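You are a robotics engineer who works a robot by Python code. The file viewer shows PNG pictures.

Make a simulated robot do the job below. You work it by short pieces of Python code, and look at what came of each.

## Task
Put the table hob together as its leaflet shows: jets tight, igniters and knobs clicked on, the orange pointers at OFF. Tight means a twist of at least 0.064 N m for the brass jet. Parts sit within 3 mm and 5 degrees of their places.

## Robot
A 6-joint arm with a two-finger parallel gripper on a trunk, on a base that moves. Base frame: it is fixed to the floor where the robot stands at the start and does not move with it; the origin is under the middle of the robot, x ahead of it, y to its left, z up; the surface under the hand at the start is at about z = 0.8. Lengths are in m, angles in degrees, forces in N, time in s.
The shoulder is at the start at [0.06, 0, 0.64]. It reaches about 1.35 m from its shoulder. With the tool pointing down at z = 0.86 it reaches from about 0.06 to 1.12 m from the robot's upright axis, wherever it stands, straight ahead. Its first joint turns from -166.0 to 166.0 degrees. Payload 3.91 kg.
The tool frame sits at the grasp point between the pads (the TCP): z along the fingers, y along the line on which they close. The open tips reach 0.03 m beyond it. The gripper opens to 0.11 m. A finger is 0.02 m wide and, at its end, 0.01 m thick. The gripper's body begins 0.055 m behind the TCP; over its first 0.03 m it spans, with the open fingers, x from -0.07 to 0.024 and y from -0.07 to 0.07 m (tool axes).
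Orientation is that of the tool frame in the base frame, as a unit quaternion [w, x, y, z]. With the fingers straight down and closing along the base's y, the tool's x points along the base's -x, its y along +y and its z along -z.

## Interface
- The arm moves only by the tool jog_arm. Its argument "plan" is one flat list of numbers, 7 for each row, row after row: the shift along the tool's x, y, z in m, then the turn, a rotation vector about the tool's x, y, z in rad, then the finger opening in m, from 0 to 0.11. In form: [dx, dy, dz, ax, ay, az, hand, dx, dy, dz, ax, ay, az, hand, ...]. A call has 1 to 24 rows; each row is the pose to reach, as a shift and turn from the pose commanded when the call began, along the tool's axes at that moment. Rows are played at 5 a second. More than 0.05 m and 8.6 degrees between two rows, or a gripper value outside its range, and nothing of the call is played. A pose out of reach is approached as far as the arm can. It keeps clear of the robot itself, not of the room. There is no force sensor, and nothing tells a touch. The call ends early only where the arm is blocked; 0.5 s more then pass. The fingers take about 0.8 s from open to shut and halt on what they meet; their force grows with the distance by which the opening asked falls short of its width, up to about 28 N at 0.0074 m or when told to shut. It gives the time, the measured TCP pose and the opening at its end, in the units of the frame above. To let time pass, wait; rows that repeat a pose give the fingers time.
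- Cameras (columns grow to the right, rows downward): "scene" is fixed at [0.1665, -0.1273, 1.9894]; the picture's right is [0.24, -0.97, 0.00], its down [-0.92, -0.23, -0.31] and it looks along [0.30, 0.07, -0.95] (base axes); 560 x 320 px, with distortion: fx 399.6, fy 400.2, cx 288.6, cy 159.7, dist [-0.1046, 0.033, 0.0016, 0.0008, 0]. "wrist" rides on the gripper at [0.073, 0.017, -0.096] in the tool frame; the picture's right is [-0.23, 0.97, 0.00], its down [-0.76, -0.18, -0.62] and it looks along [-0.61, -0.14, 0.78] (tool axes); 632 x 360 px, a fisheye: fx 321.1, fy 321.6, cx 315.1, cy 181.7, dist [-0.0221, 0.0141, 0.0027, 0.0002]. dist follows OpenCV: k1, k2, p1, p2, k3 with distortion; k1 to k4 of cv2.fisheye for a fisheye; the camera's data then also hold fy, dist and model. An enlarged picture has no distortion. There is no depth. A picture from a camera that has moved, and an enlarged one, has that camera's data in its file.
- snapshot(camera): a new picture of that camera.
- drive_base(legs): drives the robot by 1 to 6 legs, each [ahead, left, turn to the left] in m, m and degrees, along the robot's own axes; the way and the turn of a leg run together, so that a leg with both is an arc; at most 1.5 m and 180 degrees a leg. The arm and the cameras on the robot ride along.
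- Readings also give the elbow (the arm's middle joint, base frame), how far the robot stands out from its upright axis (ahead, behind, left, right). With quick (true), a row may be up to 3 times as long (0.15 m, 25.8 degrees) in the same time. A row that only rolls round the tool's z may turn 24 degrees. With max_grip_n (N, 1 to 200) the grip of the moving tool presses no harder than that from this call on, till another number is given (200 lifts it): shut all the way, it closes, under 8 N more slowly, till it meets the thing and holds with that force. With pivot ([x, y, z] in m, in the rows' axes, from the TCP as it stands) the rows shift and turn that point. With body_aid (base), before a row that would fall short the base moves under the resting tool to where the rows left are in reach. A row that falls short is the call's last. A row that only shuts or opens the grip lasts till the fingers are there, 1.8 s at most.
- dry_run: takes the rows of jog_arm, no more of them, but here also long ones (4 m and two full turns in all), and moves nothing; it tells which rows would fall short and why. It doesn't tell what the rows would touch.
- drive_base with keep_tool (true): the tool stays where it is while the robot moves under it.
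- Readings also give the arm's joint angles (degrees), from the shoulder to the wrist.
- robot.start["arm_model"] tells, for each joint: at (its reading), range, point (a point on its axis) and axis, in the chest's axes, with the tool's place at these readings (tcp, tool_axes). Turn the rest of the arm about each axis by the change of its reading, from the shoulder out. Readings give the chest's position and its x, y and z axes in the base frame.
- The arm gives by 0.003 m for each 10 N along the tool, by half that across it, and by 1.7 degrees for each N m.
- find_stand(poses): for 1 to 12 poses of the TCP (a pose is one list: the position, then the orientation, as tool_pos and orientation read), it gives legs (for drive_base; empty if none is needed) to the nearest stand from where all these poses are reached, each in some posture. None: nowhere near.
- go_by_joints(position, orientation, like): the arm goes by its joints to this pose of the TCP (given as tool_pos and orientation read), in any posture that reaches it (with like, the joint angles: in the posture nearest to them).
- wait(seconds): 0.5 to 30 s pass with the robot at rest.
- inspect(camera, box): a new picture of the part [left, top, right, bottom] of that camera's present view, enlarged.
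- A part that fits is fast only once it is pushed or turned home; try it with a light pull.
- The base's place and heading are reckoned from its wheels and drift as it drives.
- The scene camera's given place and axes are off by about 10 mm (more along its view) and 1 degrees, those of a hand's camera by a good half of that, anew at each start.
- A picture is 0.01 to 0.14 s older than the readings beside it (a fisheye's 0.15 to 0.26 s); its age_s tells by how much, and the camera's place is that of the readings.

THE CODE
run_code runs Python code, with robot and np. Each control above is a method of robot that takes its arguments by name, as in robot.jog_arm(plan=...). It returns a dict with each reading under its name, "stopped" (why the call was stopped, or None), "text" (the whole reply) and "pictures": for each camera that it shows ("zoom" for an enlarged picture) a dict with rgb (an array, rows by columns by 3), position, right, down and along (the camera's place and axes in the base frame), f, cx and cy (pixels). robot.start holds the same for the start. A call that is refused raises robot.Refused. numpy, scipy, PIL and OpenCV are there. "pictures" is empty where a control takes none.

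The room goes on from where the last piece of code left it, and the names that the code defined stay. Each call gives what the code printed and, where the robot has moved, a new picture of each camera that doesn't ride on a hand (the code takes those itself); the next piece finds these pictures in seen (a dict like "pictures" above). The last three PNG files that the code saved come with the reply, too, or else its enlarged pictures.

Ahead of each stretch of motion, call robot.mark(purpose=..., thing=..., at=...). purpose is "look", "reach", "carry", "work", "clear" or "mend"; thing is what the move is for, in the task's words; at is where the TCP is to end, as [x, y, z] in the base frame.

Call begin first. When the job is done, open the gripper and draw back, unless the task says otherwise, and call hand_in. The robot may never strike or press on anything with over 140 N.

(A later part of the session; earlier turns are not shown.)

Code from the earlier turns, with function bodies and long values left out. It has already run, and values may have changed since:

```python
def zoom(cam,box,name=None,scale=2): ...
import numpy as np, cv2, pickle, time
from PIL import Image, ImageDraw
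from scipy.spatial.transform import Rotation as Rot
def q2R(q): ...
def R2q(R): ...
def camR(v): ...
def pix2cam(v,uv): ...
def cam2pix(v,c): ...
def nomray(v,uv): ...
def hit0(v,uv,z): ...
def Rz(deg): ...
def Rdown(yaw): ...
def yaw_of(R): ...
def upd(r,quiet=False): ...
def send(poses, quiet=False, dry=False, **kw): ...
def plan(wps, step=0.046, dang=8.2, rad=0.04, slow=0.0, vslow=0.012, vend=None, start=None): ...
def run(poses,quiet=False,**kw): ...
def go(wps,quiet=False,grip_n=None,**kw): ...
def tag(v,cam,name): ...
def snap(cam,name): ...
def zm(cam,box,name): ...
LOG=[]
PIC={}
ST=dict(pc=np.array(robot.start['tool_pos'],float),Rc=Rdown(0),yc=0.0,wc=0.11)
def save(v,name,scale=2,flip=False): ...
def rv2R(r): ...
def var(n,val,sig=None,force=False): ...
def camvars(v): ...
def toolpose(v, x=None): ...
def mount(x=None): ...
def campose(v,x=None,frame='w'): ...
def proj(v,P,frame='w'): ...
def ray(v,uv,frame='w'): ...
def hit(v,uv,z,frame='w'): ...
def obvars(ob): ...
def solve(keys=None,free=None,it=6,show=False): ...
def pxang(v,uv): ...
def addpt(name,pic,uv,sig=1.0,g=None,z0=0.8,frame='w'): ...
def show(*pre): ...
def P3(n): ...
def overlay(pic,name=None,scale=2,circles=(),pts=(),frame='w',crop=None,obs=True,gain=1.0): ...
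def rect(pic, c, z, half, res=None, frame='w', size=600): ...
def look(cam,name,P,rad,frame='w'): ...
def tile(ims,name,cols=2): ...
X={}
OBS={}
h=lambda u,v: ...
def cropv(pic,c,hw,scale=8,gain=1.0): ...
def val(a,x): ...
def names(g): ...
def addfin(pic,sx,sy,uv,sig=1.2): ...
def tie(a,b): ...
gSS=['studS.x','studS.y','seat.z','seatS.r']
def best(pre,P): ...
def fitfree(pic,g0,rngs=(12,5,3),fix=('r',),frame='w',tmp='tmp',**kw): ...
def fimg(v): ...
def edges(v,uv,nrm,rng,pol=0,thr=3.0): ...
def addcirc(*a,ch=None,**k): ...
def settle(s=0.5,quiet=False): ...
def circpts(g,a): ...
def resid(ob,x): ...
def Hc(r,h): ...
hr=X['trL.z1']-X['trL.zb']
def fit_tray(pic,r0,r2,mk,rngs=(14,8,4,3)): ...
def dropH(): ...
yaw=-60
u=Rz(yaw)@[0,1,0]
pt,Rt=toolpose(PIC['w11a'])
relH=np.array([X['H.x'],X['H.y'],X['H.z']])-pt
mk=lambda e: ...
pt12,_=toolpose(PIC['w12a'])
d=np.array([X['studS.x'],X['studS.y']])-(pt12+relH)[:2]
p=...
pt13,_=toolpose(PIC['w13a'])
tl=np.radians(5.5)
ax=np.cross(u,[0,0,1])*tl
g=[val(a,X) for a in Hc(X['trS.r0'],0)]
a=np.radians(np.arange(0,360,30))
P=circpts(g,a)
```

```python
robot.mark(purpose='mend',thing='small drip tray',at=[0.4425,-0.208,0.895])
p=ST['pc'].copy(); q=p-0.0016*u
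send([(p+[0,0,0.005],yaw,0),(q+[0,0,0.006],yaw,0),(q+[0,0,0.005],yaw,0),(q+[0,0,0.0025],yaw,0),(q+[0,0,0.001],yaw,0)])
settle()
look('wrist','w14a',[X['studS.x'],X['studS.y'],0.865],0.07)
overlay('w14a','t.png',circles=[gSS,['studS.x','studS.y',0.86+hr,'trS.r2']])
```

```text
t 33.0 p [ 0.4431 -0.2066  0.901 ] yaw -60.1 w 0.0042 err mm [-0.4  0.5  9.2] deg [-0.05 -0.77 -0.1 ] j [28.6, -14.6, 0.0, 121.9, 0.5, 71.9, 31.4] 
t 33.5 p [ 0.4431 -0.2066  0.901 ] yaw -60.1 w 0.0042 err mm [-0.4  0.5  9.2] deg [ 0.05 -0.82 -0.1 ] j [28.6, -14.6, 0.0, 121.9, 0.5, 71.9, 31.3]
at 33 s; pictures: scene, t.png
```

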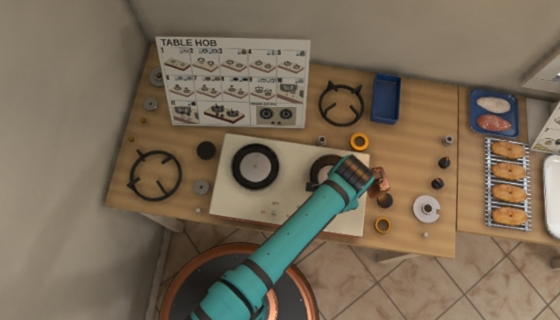

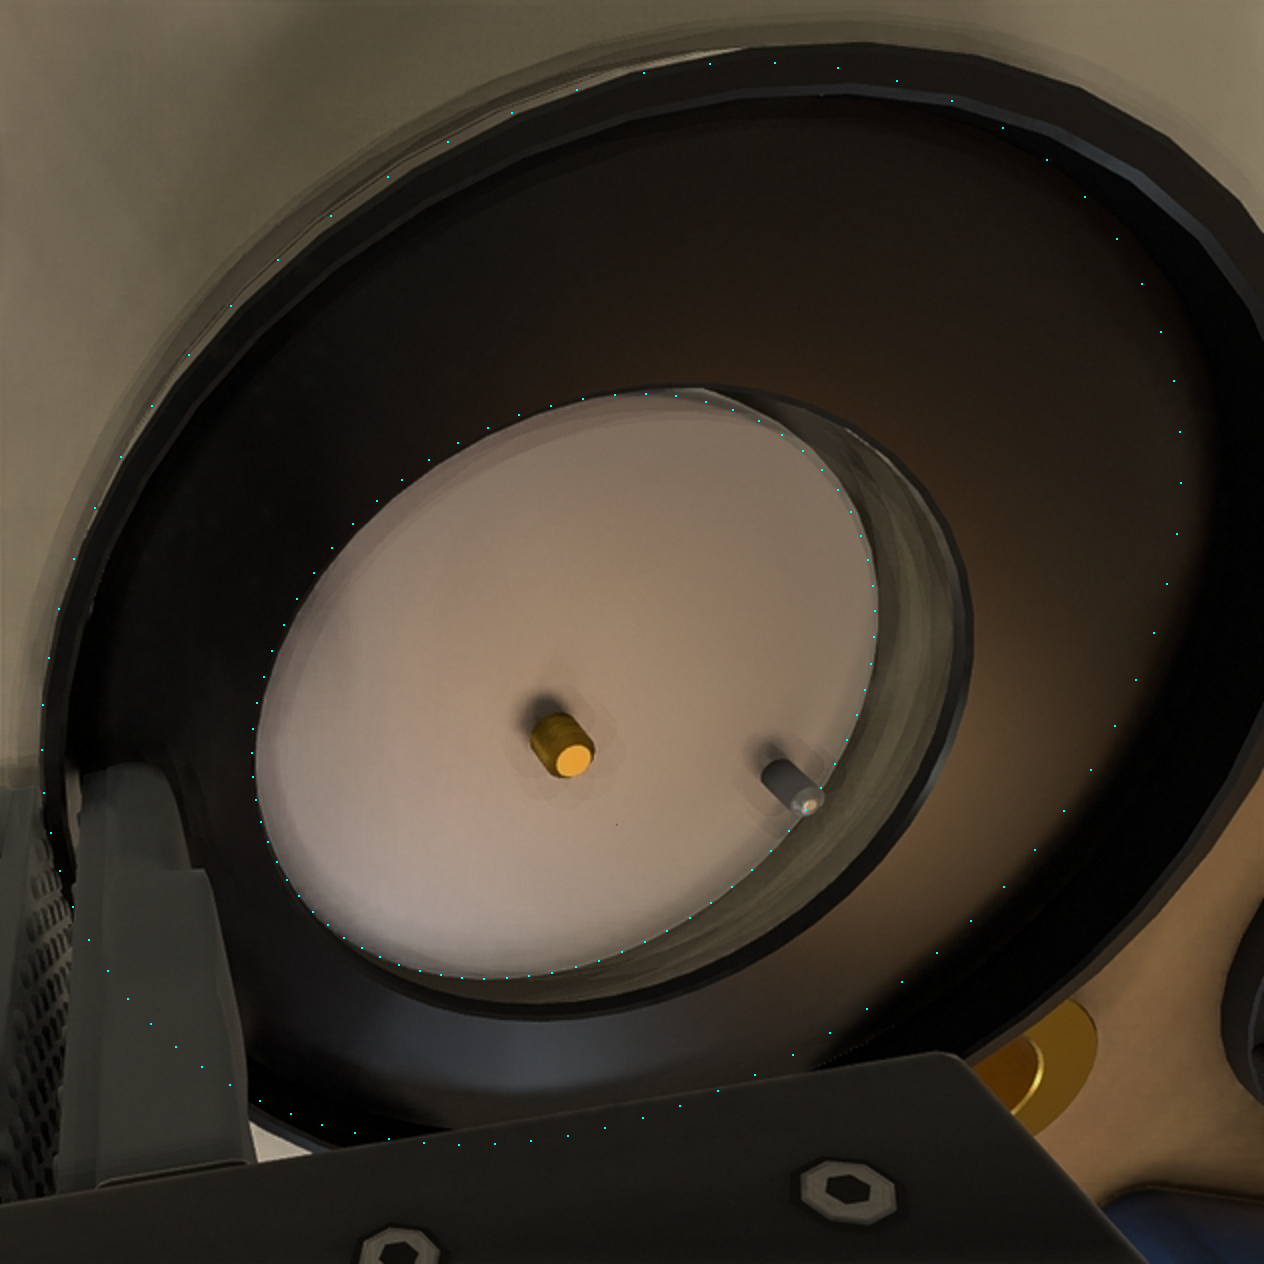

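```python
p=ST['pc'].copy()
go([(p[0],p[1],0.9035,yaw,0)],slow=0.02,vslow=0.007)
settle()
look('wrist','w15a',[X['studS.x'],X['studS.y'],0.87],0.075)
for rng in (8,4,3):
    addcirc('seatS','w15a',gSS,rng,pol=-1,arc=('far',75),mask=mk); solve(free=lambda n:n.startswith('st%d_'%len(LOG)),keys=['seatS@w15a'])
pt15,_=toolpose(PIC['w15a'])
tl=np.radians(3); ax=np.cross(u,[0,0,1])*tl
for a,b in zip('xyzab',list(pt15+relH+[0,0,0.0062*tl/0.1])+[ax[0],ax[1]]): X['H.'+a]=b
ks=fit_tray('w15a',X['trS.r0'],X['trS.r2'],lambda e:((e[:,0]>120)|(e[:,1]<350))&(e[:,1]<500),rngs=(25,14,8,4,3))
show('H.','studS','seat'); print(np.degrees([X['H.a'],X['H.b']]), 'rel tool',np.array([X['H.x'],X['H.y'],X['H.z']])-pt15,pt15)
g=[val(a,X) for a in Hc(X['trS.r0'],0)]; a=np.radians(np.arange(0,360,30)); P=circpts(g,a)
print(np.c_[np.degrees(a),1e3*np.hypot(P[:,0]-X['studS.x'],P[:,1]-X['studS.y']),P[:,2]*1e3].round(1))
overlay('w15a','t.png',pts=[P3('studS')]); dropH()
```

```text
t 34.3 p [ 0.4422 -0.2059  0.9052] yaw -59.9 w 0.0033 err mm [-1.3  1.2  1.7] deg [-0.21 -0.14  0.1 ] j [28.3, -14.7, 0.0, 121.4, -0.1, 73.1, 31.7] 
t 34.8 p [ 0.4423 -0.206   0.9054] yaw -59.9 w 0.0033 err mm [-1.2  1.1  1.9] deg [-0.21 -0.14  0.1 ] j [28.3, -14.7, 0.0, 121.4, -0.1, 73.1, 31.7] 
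H. x=0.4964(0.1) y=-0.1757(0.0) z=0.8700(0.2) a=0.0014(2.6) b=0.0057(2.9)
studS .x=0.4971(0.3) .y=-0.1771(0.4) .z=0.8748(1.2)
seat .z=0.8665(1.2) S.r=0.0376(0.1) L.r=0.0436(0.1)
[0.08286315 0.32580806] rel tool [ 0.05344351  0.03075878 -0.03550921] [ 0.44293078 -0.20644513  0.90552284]
[[  0.   38.3 869.8]
 [ 30.   39.1 869.8]
 [ 60.   39.9 870. ]
 [ 90.   40.5 870.1]
 [120.   40.6 870.2]
 [150.   40.4 870.2]
 [180.   39.8 870.2]
 [210.   39.  870.2]
 [240.   38.2 870.1]
 [270.   37.6 870. ]
 [300.   37.4 869.9]
 [330.   37.6 869.8]]
at 35 s; pictures: scene, t.png
```

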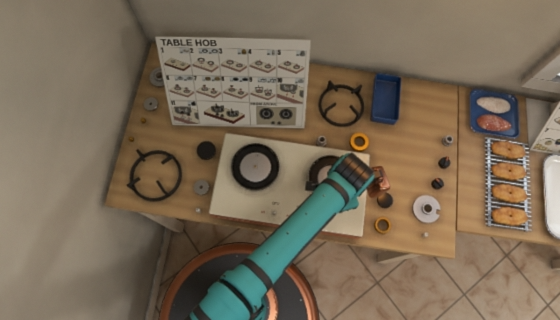

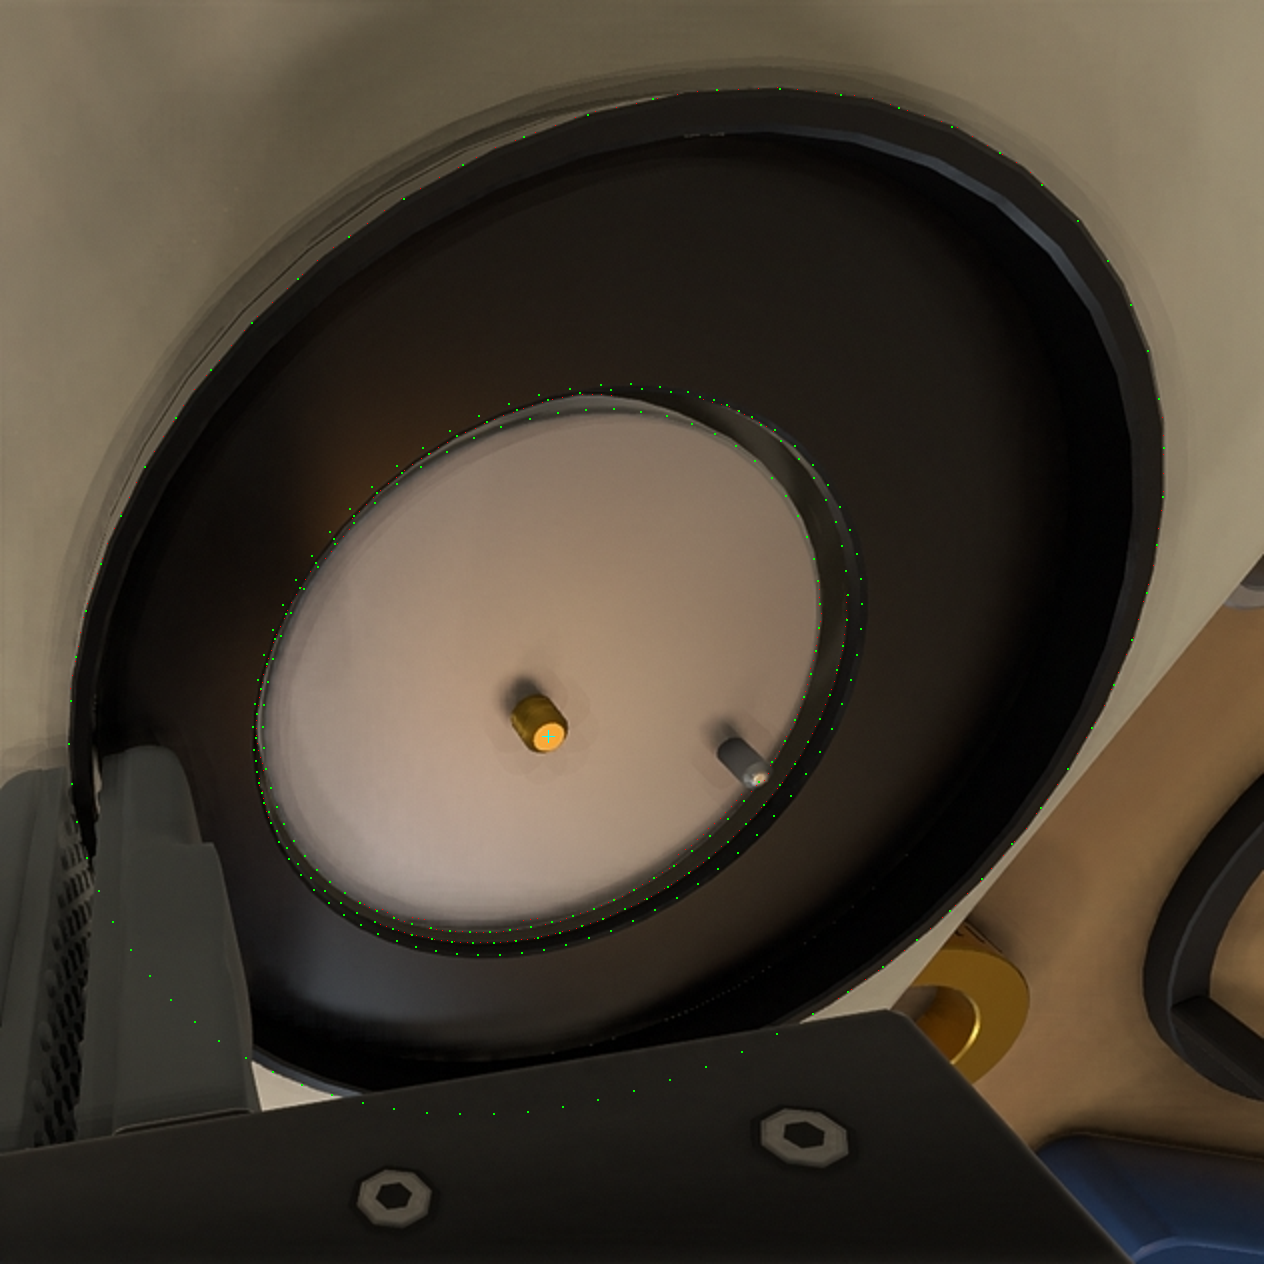

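```python
addpt('studS','w15a',h(548.5,737),sig=1.0); addcirc('seatS','w15a',gSS,2,pol=-1,arc=('far',75),mask=mk); solve()
AM=robot.start['arm_model']; CP=np.array([0.0616,-0.0002,0.6401]); CR=np.array(robot.start['chest axes']).T
JI=[0,1,3,4,5,6]
def fk(q,pts=False):
    R=np.eye(3); t=np.zeros(3); out=[]
    for k,i in enumerate(JI):
        a=np.array(AM['axis'][i]); a=a/np.linalg.norm(a); c=np.array(AM['point'][i]); out.append(CP+CR@(R@c+t))
        Ri=rv2R(a*np.radians(q[k]-AM['at'][i])); t=t+R@(c-Ri@c); R=R@Ri
    p=CP+CR@(R@np.array(AM['tcp'])+t); Rt=CR@R@np.array(AM['tool_axes']).T
    return (p,Rt,out) if pts else (p,Rt)
def jac(q):
    p,R=fk(q); J=np.zeros((6,6))
    for k in range(6):
        d=np.array(q,float); d[k]+=1e-3; p2,R2=fk(d); J[:3,k]=(p2-p)/1e-3; J[3:,k]=Rot.from_matrix(R2@R.T).as_rotvec()/1e-3
    return J
def ik(p,R,q0):
    q=np.array(q0,float)
    for i in range(30):
        a,b=fk(q); e=np.r_[p-a,Rot.from_matrix(R@b.T).as_rotvec()]
        if np.abs(e).max()<1e-7: break
        d=np.linalg.solve(jac(q),e); q+=d*min(1,25/np.abs(d).max())
    return q
print(CR.round(4))
for i,L in enumerate(LOG):
    s=i+1; vs=[v for v in PIC.values() if v['cam']=='wrist' and v['stop']==s]
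    q0=np.array(L['j'])[JI]; pc=L['pc']+([-0.001,-0.0003,-0.0025] if s<=10 else 0)
    qc=ik(pc,L['Rc'],q0)
    txt='%2d %5.1f qc %s  read-qc %s'%(s,L['t'],qc.round(2),(q0-qc).round(2))
    if vs and any(o['v']['stop']==s and o['v']['cam']=='wrist' and o.get('frame')=='w' for o in OBS.values()):
        pt_,Rt_=toolpose(vs[0]); txt+=' vis-qc %s'%((ik(pt_,Rt_,q0)-qc).round(2))
    print(txt)
```

```text
[[ 1.0e+00  0.0e+00  2.7e-03]
 [ 0.0e+00  1.0e+00  2.0e-04]
 [-2.7e-03 -2.0e-04  1.0e+00]]
 1   0.0 qc [-6.55 -3.23 93.17 -0.   90.06  6.56]  read-qc [-0.05 -0.17 -0.37  0.    0.44  0.04] vis-qc [-0.04  0.16 -0.4   0.02  0.22  0.01]
 2   4.1 qc [ 38.06  10.03  87.31  -0.    82.66 -38.06]  read-qc [ 0.04 -0.33 -0.11 -0.1   0.44  0.06] vis-qc [-0.11  0.2  -0.21 -0.23  0.2   0.17]
 3   5.9 qc [ 37.59  12.96  97.03  -0.    70.01 -37.59]  read-qc [ 0.01 -0.46  0.07  0.1   0.39  0.09] vis-qc [-0.02  0.11 -0.21  0.21  0.29  0.03]
 4   7.8 qc [ 30.64  10.61 102.85  -0.    66.54 -30.64]  read-qc [ 0.06 -0.51 -0.15  0.1   0.76 -0.06] vis-qc [-0.03 -0.14 -0.2   0.16  0.61  0.12]
 5   8.3 qc [ 30.68  10.92 102.78  -0.    66.3  -30.68]  read-qc [-0.08 -0.72 -0.08 -0.2   0.7   0.28]
 6   8.8 qc [ 30.68  10.92 102.78  -0.    66.3  -30.68]  read-qc [-0.08 -0.62 -0.18 -0.2   0.7   0.28]
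 7  13.0 qc [-15.03 -15.35 120.38  -0.    74.97  15.03]  read-qc [-0.07 -0.35  0.12 -0.1   0.33  0.17]
 8  13.5 qc [-15.03 -15.35 120.38  -0.    74.97  15.03]  read-qc [-0.07 -0.35  0.12 -0.1   0.33  0.17] vis-qc [ 0.03 -0.06  0.11 -0.05  0.04  0.09]
 9  14.8 qc [-14.88 -14.68 122.67  -0.    72.01  14.88]  read-qc [-0.22 -0.32 -0.27 -0.2   0.69  0.32]
10  15.3 qc [-14.88 -14.68 122.67  -0.    72.01  14.88]  read-qc [-0.12 -0.32 -0.27 -0.1   0.69  0.32] vis-qc [-0.16 -0.08 -0.2  -0.16  0.34  0.39]
11  16.2 qc [-14.88 -14.73 122.49  -0.    72.24  14.88]  read-qc [-0.12 -0.27 -0.29 -0.1   0.66  0.32]
12  21.0 qc [34.32 27.87 74.63 -0.   77.5  25.68]  read-qc [ 0.08 -0.37 -0.23  0.1   0.6  -0.08]
13  21.5 qc [34.32 27.87 74.63 -0.   77.5  25.68]  read-qc [ 0.08 -0.37 -0.23  0.1   0.6  -0.08] vis-qc [ 0.02  0.14 -0.44  0.01  0.52 -0.15]
14  22.6 qc [34.36 28.31 77.26 -0.   74.44 25.64]  read-qc [-0.06 -0.61 -0.06  0.1   0.66 -0.04]
15  23.1 qc [34.36 28.31 77.26 -0.   74.44 25.64]  read-qc [ 0.04 -0.61  0.04  0.1   0.56 -0.04] vis-qc [-0.05 -0.03 -0.23  0.01  0.44  0.08]
16  23.7 qc [34.36 28.31 77.26 -0.   74.44 25.64]  read-qc [-0.06 -0.71  0.24 -0.2   0.36  0.06]
17  28.1 qc [ 28.37 -14.51 120.35  -0.    74.16  31.63]  read-qc [ 0.33 -0.49 -0.15 -0.3   0.54 -0.23]
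18  28.6 qc [ 28.37 -14.51 120.35  -0.    74.16  31.63]  read-qc [ 0.43 -0.49 -0.15 -0.1   0.44 -0.33] vis-qc [ 0.25 -0.27 -0.04 -0.09  0.06 -0.22]
19  29.6 qc [ 28.12 -13.99 121.42  -0.    72.57  31.88]  read-qc [ 0.28 -0.41 -0.32 -0.1   0.53 -0.28]
20  30.1 qc [ 28.12 -13.99 121.42  -0.    72.57  31.88]  read-qc [ 0.28 -0.41 -0.32 -0.1   0.53 -0.28] vis-qc [ 0.21 -0.15 -0.25 -0.1   0.2  -0.21]
21  31.1 qc [ 28.14 -13.8  122.52  -0.    71.29  31.86]  read-qc [ 0.26 -0.6  -0.72  0.1   0.91 -0.26]
22  31.6 qc [ 28.14 -13.8  122.52  -0.    71.29  31.86]  read-qc [ 0.26 -0.6  -0.72  0.1   0.91 -0.26] vis-qc [ 0.25 -0.41 -0.67  0.06  0.66 -0.37]
23  33.0 qc [ 28.32 -13.91 122.5   -0.    71.41  31.68]  read-qc [ 0.28 -0.69 -0.6   0.5   0.49 -0.28]
24  33.5 qc [ 28.32 -13.91 122.5   -0.    71.41  31.68]  read-qc [ 0.28 -0.69 -0.6   0.5   0.49 -0.38]
25  34.3 qc [ 28.32 -14.19 121.47  -0.    72.72  31.68]  read-qc [-0.02 -0.51 -0.07 -0.1   0.38  0.02]
26  34.8 qc [ 28.32 -14.19 121.47  -0.    72.72  31.68]  read-qc [-0.02 -0.51 -0.07 -0.1   0.38  0.02] vis-qc [-0.1  -0.21 -0.04 -0.15  0.05  0.09]
at 35 s; pictures: none, as the robot has not moved
```

```python
def rt(p):
    r=np.array([p[0]-0.06,p[1],0]); r/=np.linalg.norm(r); return r,np.array([-r[1],r[0],0])
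er,et=rt(ST['pc']); relH=np.array([X['H.x'],X['H.y'],X['H.z']])-pt15
p=ST['pc']+0.0005*er-0.00145*et+[0,0,-0.002]
send([(ST['pc']+0.5*(p-ST['pc']),yaw,0),(p,yaw,0)],quiet=True)
settle()
look('wrist','w16a',[X['studS.x'],X['studS.y'],0.87],0.075)
for rng in (5,3,2):
    addcirc('seatS','w16a',gSS,rng,pol=-1,arc=('far',75),mask=mk); solve(free=lambda n:n.startswith('st%d_'%len(LOG)),keys=['seatS@w16a'])
pt16,R16=toolpose(PIC['w16a'])
for a,b in zip('xyz',list(pt16+relH)): X['H.'+a]=b
ks=fit_tray('w16a',X['trS.r0'],X['trS.r2'],lambda e:((e[:,0]>120)|(e[:,1]<350))&(e[:,1]<500),rngs=(6,3,2))
show('H.','studS'); print(pt16,pt16-ST['pc'],pt16+relH)
overlay('w16a','t.png',pts=[P3('studS')]); dropH()
```

```text
t 36.0 p [ 0.442  -0.2082  0.9052] yaw -59.9 w 0.0033 err mm [-1.3  0.4  3.7] deg [-0.21 -0.14  0.1 ] j [28.5, -14.6, 0.0, 121.4, -0.1, 72.9, 31.5] 
H. x=0.4961(0.1) y=-0.1770(0.0) z=0.8695(0.2) a=0.0014(2.6) b=0.0080(3.0)
studS .x=0.4971(0.3) .y=-0.1771(0.4) .z=0.8748(1.2)
[ 0.44271515 -0.20784169  0.90499787] [-0.00056669  0.0007413   0.00349787] [ 0.49615866 -0.17708291  0.86948867]
at 36 s; pictures: scene, t.png
```

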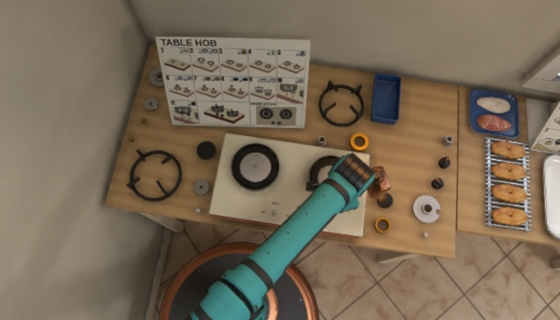

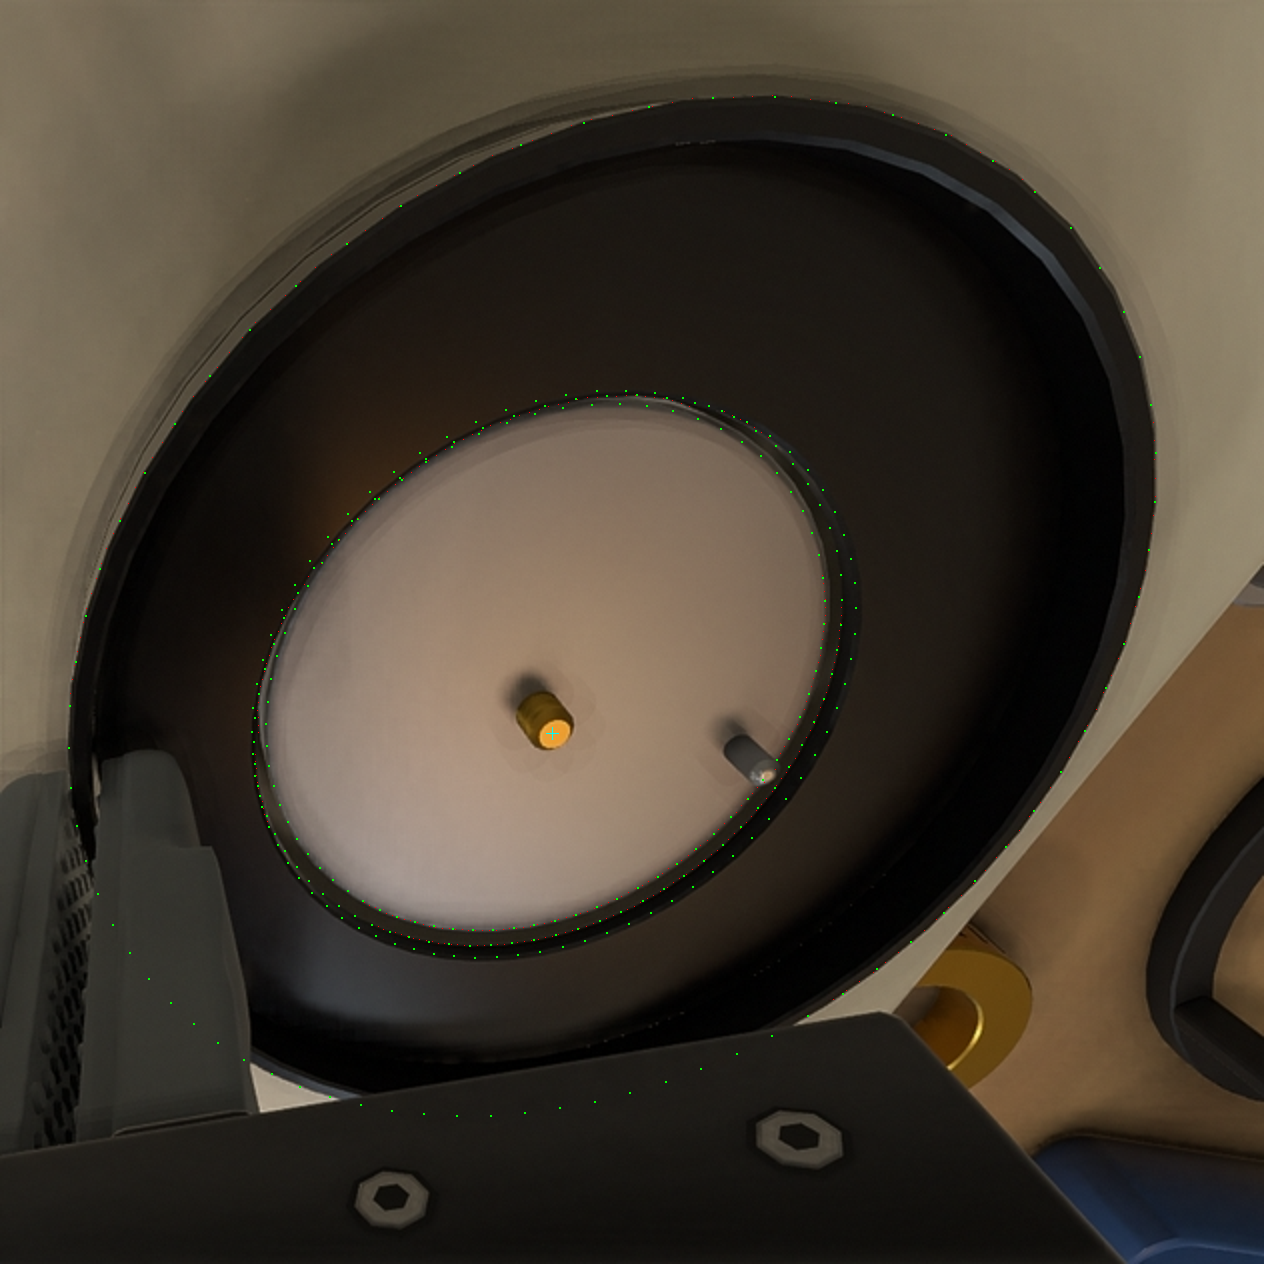

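```python
robot.mark(purpose='carry',thing='small drip tray',at=[0.4435,-0.208,0.895])
p=ST['pc']+0.0006*er
send([(p+[0,0,-0.002],yaw,0),(p+[0,0,-0.005],yaw,0),(p+[0,0,-0.008],yaw,0),(p+[0,0,-0.0105],yaw,0)],quiet=True)
settle()
look('wrist','w17a',[X['studS.x'],X['studS.y'],0.865],0.075)
overlay('w17a','t.png',circles=[gSS,['studS.x','studS.y',0.86+hr,'trS.r2']])
```

```text
t 37.6 p [ 0.4425 -0.2083  0.8954] yaw -60.0 w 0.0033 err mm [-1.3  0.6  4.4] deg [-0.27 -0.24 -0.  ] j [28.5, -14.4, 0.0, 122.3, -0.1, 71.6, 31.5]
at 38 s; pictures: scene, t.png
```

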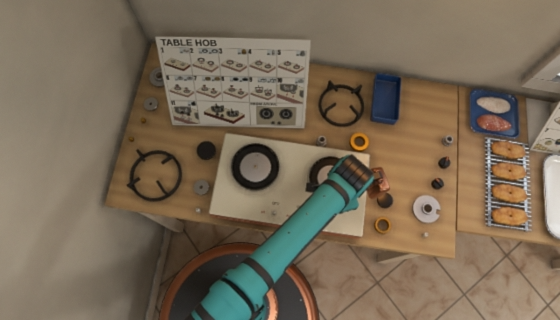

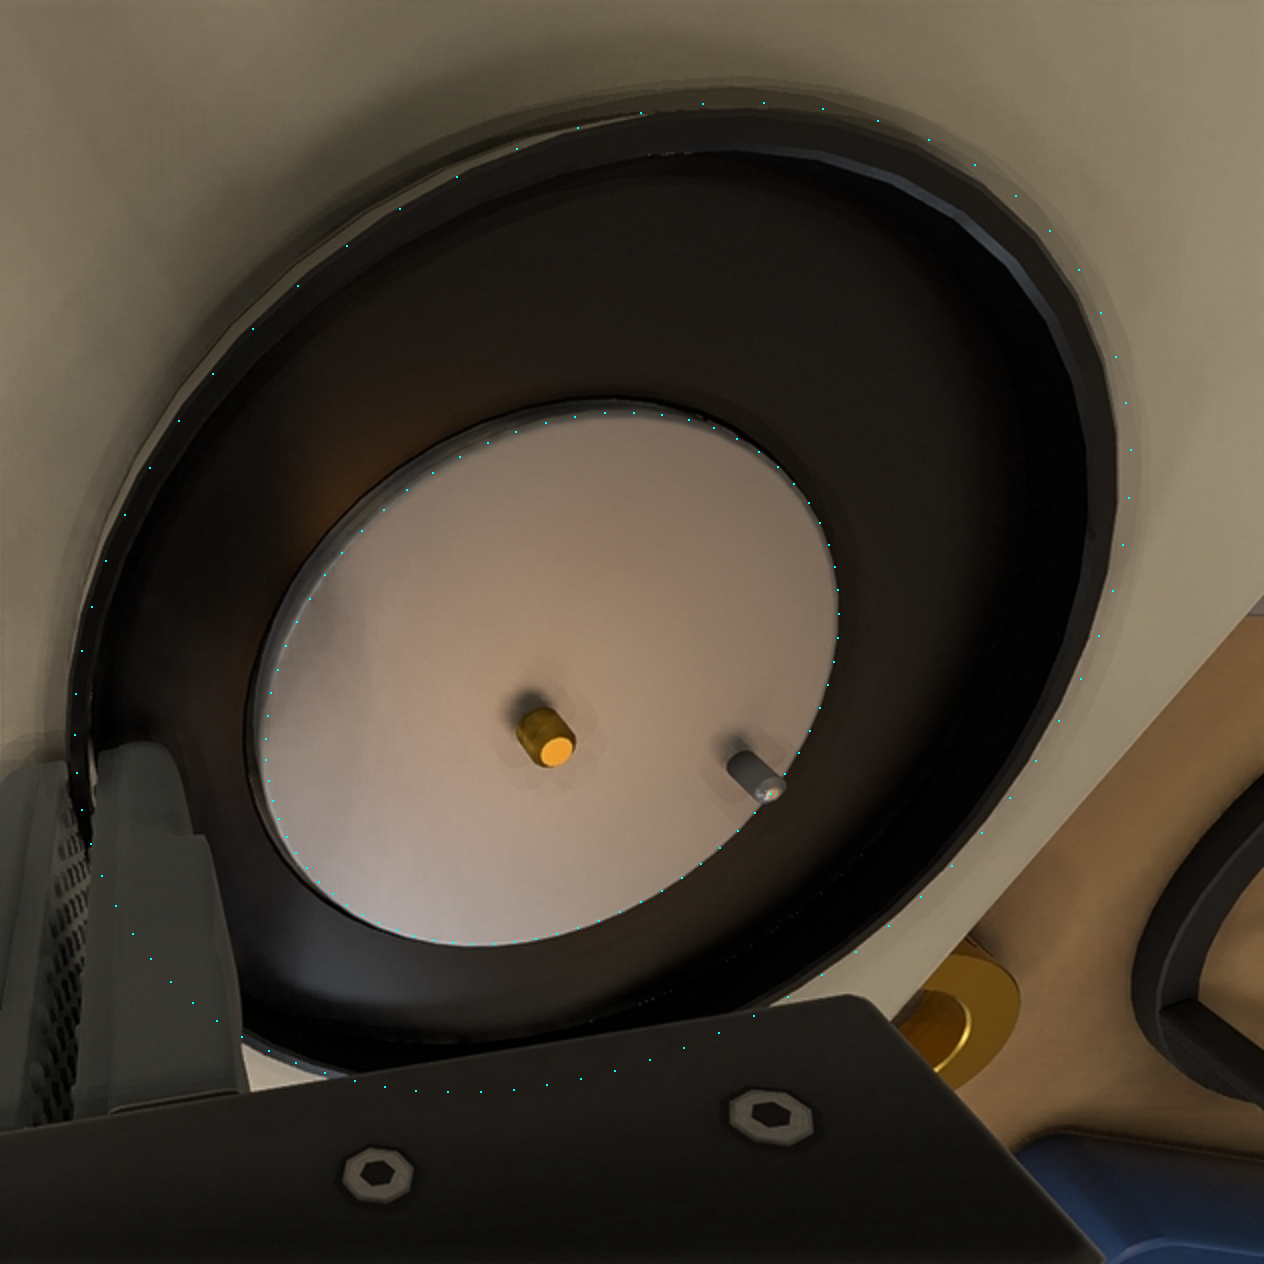

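```python
zm('scene',[95,175,215,320],'sW1'); zm('scene',[90,0,200,100],'sW2'); zm('scene',[120,112,160,146],'sJ')
print(PIC['sJ']['f'])
tile([overlay('sW1',scale=2,gain=1.5),overlay('sW2',scale=2,gain=1.5)],'t.png',1); overlay('sJ','t2.png',scale=2,gain=1.3); overlay('w0e','t3.png',scale=2,gain=1.5)
```

```text
3648.9
at 38 s; pictures: t.png, t2.png, t3.png
```

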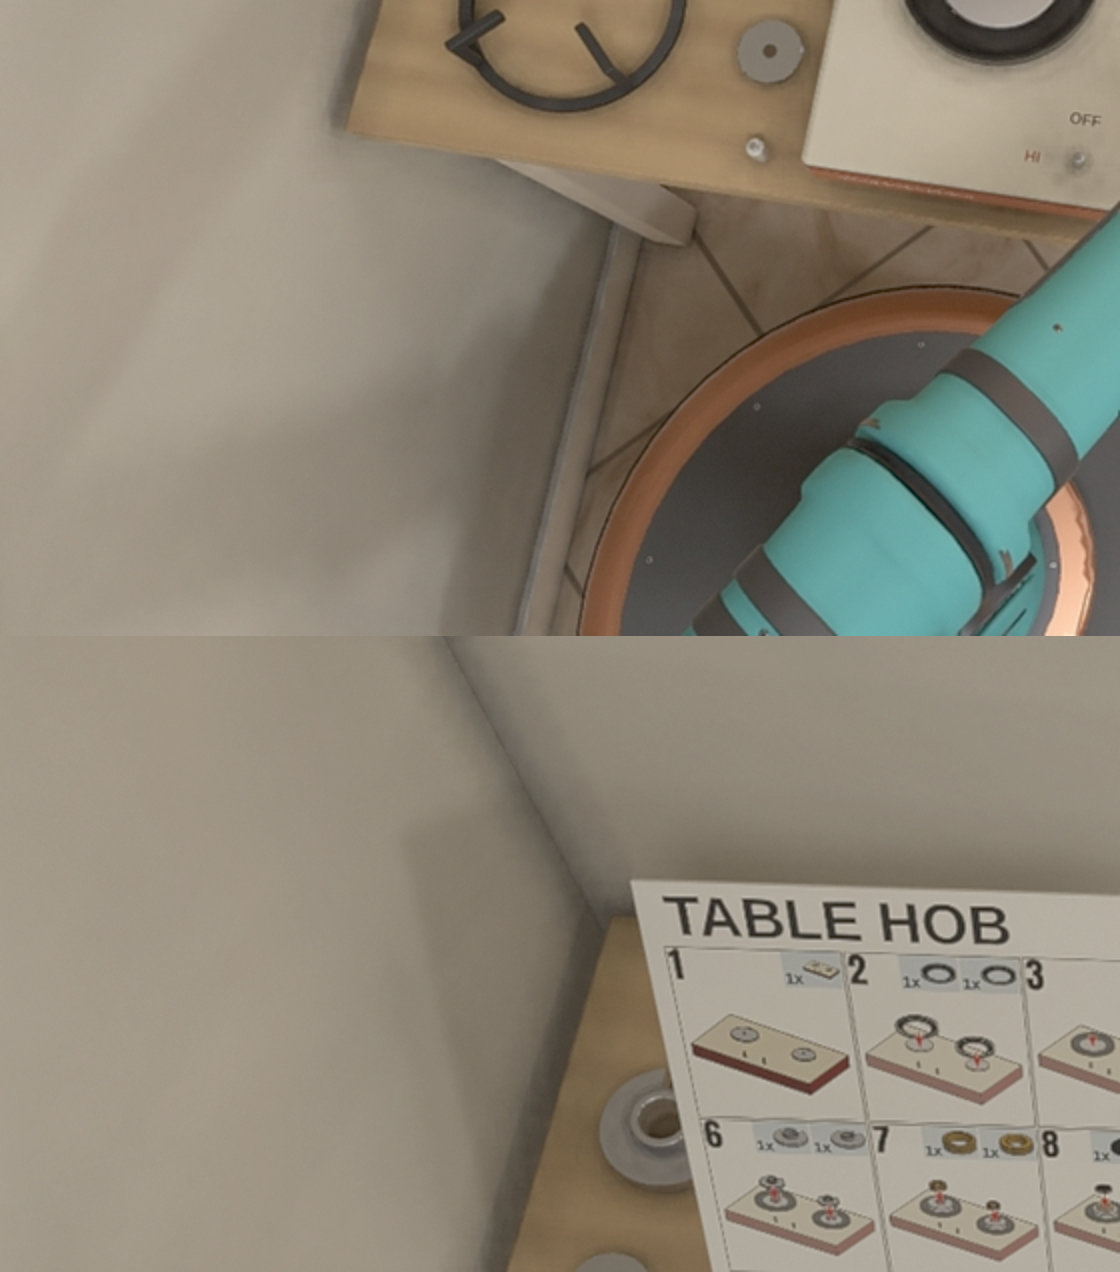

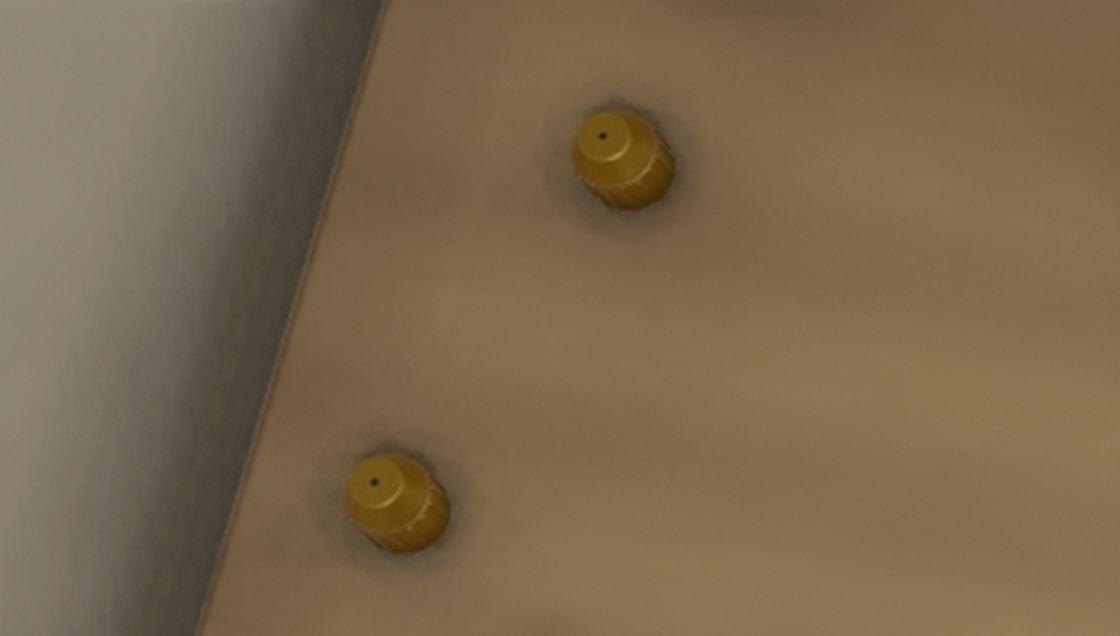

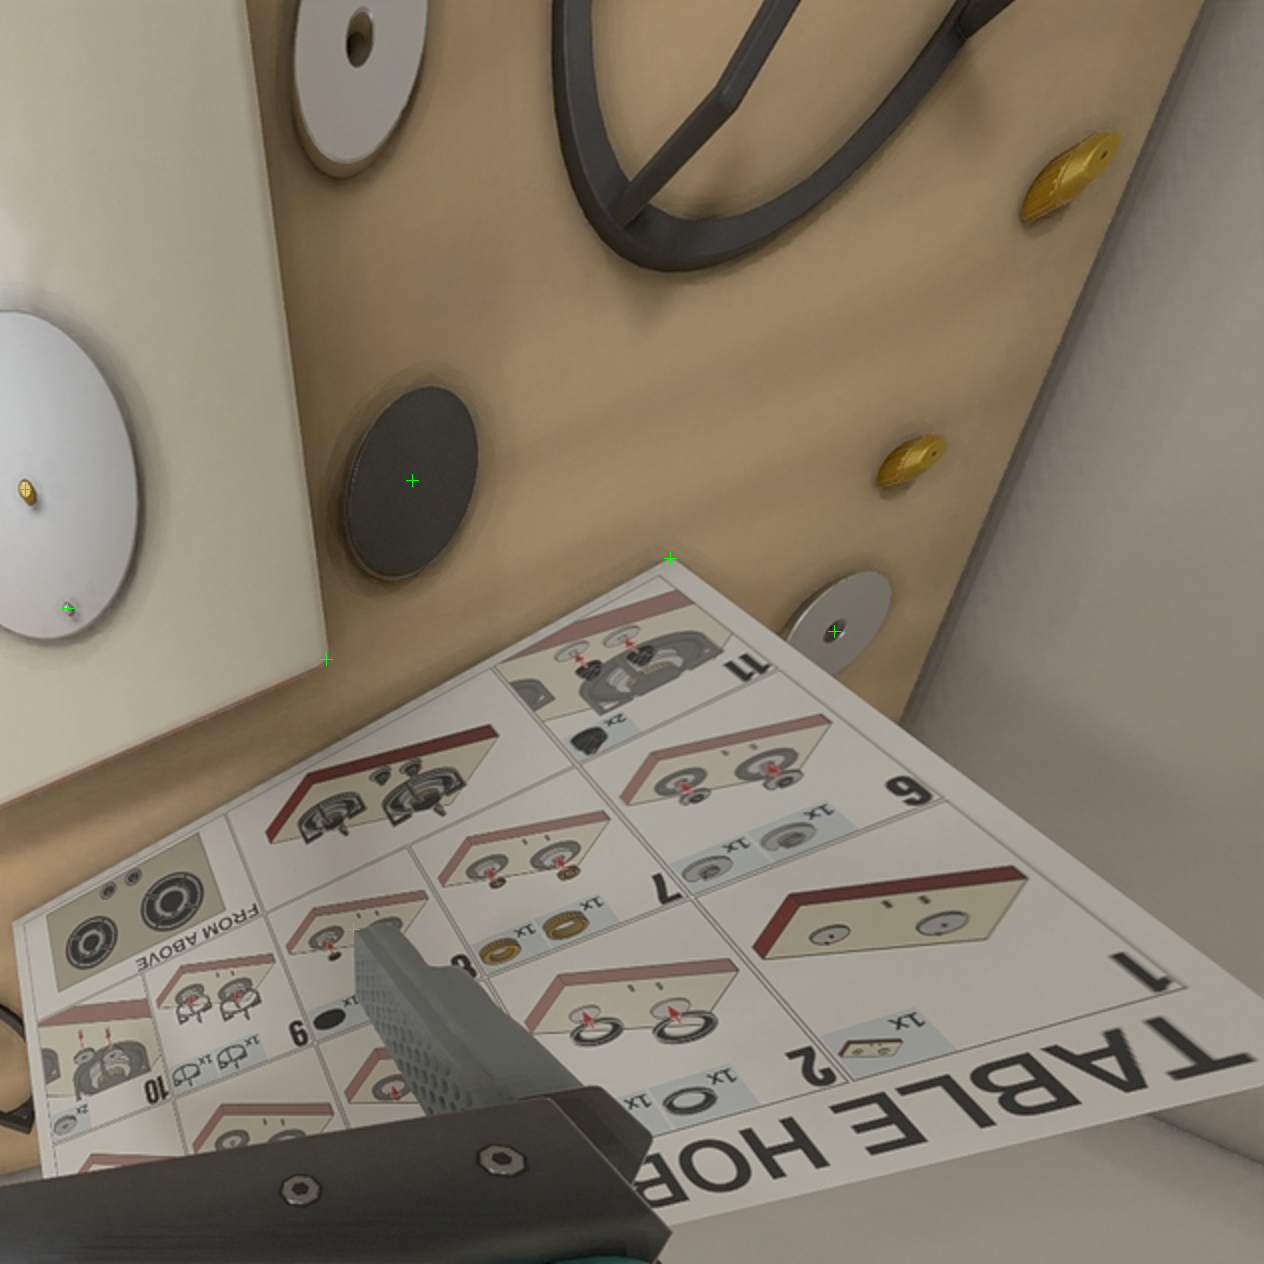

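```python
for n,a,b in [('jet1',(603,136),(934,453)),('jet2',(374.5,482),(1104,154))]:
    addpt(n,'sJ',h(*a),sig=1.0,z0=0.815); addpt(n,'w0e',h(*b),sig=0.8)
tie('jet2.z','jet1.z')
addpt('lfP1','w0e',h(1187,988),sig=1,z0=1.0); addpt('lfP1','s1_0',(366,110),sig=1)
solve(); show('jet','lfP1','lfB','pl1')
zt=X['trL.zb']
print('floor/skirting',hit(PIC['sW1'],[h(641,255),h(590,470),h(566,570),h(553,630)],0).round(3))
for z in (0.06,0.08,0.1): print('skirt top/wall',z,hit(PIC['sW1'],[h(610,235),h(515,630)],z).round(3))
print('table left edge',hit(PIC['sW1'],[h(346,132)],zt).round(3),hit(PIC['sJ'],[h(386,0),h(198,634)],zt).round(3),hit(PIC['sW2'],[h(610,917-636)],zt).round(3))
print('table back edge',hit(PIC['s1_2'],[(297,516-318),(559,552-318)],zt).round(3))
# room corner: upright line
o,d=ray(PIC['sW2'],[h(443,0),h(600,930-636)]); print(o,d,d[:,:2]/np.linalg.norm(d[:,:2],axis=1)[:,None])
o2,d2=ray(PIC['w0e'],[h(1160,1117),h(1262,1163)]); print(o2,d2[:,:2]/np.linalg.norm(d2[:,:2],axis=1)[:,None])
A=np.c_[d[:,:2].mean(0),-d2[:,:2].mean(0)]; s=np.linalg.solve(A,(o2-o)[:2]); print('corner',o[:2]+s[0]*d[:,:2].mean(0))
n=np.cross(P3('lfP1')-[X['lfBL.x'],X['lfBL.y'],X['lfBR.z']],P3('lfBR')-[X['lfBL.x'],X['lfBL.y'],X['lfBR.z']]); n/=np.linalg.norm(n); LFN=n
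for nm,pic,uv in [('TL','s1_0',(334,48)),('TR','s1_2',(302,381-318))]:
    o,d=ray(PIC[pic],uv); t=((P3('lfBR')-o)@n)/(d[0]@n); print(nm,(o+t*d[0]).round(3))
print(n)
print('baseL',hit(PIC['sW2'],[h(656,1117-636)],0.825),hit(PIC['sW2'],[h(600,1130-636),h(655,1185-636)],0.81))
```

```text
jet 1.x=0.5467(0.9) 1.y=0.4428(1.5) 1.z=0.8142(2.0) 2.x=0.4771(0.8) 2.y=0.4570(1.5)
lfP1 .x=0.6891(1.1) .y=0.3658(1.2) .z=1.0387(1.6)
lfB R.x=0.6527(0.8) R.y=-0.0644(0.8) R.z=0.8027(1.6) L.x=0.5561(1.0) L.y=0.3456(1.2) .x=0.6246(1.3) .y=0.0835(0.7) .z=0.8084(4.5)
pl1 .x=0.6076(1.6) .y=0.4399(2.6) .z=0.8052(4.0)
floor/skirting [[ 0.263  0.467 -0.   ]
 [ 0.025  0.442  0.   ]
 [-0.08   0.431  0.   ]
 [-0.141  0.423  0.   ]]
skirt top/wall 0.06 [[ 0.273  0.491  0.06 ]
 [-0.141  0.446  0.06 ]]
skirt top/wall 0.08 [[ 0.272  0.484  0.08 ]
 [-0.138  0.44   0.08 ]]
skirt top/wall 0.1 [[ 0.271  0.478  0.1  ]
 [-0.135  0.434  0.1  ]]
table left edge [[0.256 0.461 0.8  ]] [[0.566 0.495 0.8  ]
 [0.447 0.483 0.8  ]] [[0.83  0.524 0.8  ]]
table back edge [[ 0.891 -0.024  0.8  ]
 [ 0.907 -0.175  0.8  ]]
[ 0.1755049  -0.11275705  1.98123248] [[ 0.49327838  0.48745618 -0.72046021]
 [ 0.43260046  0.42925511 -0.79284102]] [[0.71129204 0.70289661]
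 [0.70984612 0.70435679]]
[0.5495151  0.08614207 1.18093997] [[0.53425114 0.84532581]
 [0.53529599 0.84466455]]
corner [0.84004645 0.54520458]
TL [0.702 0.378 1.066]
TR [ 0.798 -0.03   1.066]
[ 0.84633018  0.19943554 -0.49391364]
baseL [[0.70458861 0.4430231  0.825     ]] [[0.69595237 0.47678818 0.81      ]
 [0.67224061 0.4363756  0.81      ]]
at 38 s; pictures: none, as the robot has not moved
```

```python
zm('scene',[300,140,410,215],'sG1')
def axes_overlay(pic,p,R,name=None,scale=2,gain=1.5):
    im=overlay(pic,scale=scale,gain=gain,obs=False); d=ImageDraw.Draw(im); v=PIC[pic]; f=lambda P:tuple((proj(v,p+R@np.array(P,float))[0]+.5)*scale)
    for z in (-0.055,-0.085):
        c=[(-0.07,-0.07,z),(0.024,-0.07,z),(0.024,0.07,z),(-0.07,0.07,z)]
        for i in range(4): d.line([f(c[i]),f(c[(i+1)%4])],fill=(255,255,0))
    d.line([f((0,0,0.03)),f((0,0,-0.205))],fill=(255,0,0)); u=f(mount()[0]); d.ellipse([u[0]-4,u[1]-4,u[0]+4,u[1]+4],fill=(255,0,255))
    if name: im.save(name)
    return im
axes_overlay('sG1',ST['p'],ST['R'],'t.png')
k=best('s0_',LOG[0]['p']+[0,0,0.1]); print(k)
ims=[axes_overlay(k,LOG[0]['p'],LOG[0]['R'],scale=1) for k in ['s0_1','s0_2']]+[axes_overlay('sb',LOG[1]['p'],LOG[1]['R'],scale=1)]
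tile(ims,'t2.png')
axes_overlay('s0',LOG[0]['p'],LOG[0]['R'],scale=6).crop((1200,50,2000,750)).save('t3.png')
```

```text
s0_1
at 38 s; pictures: t.png, t2.png, t3.png
```

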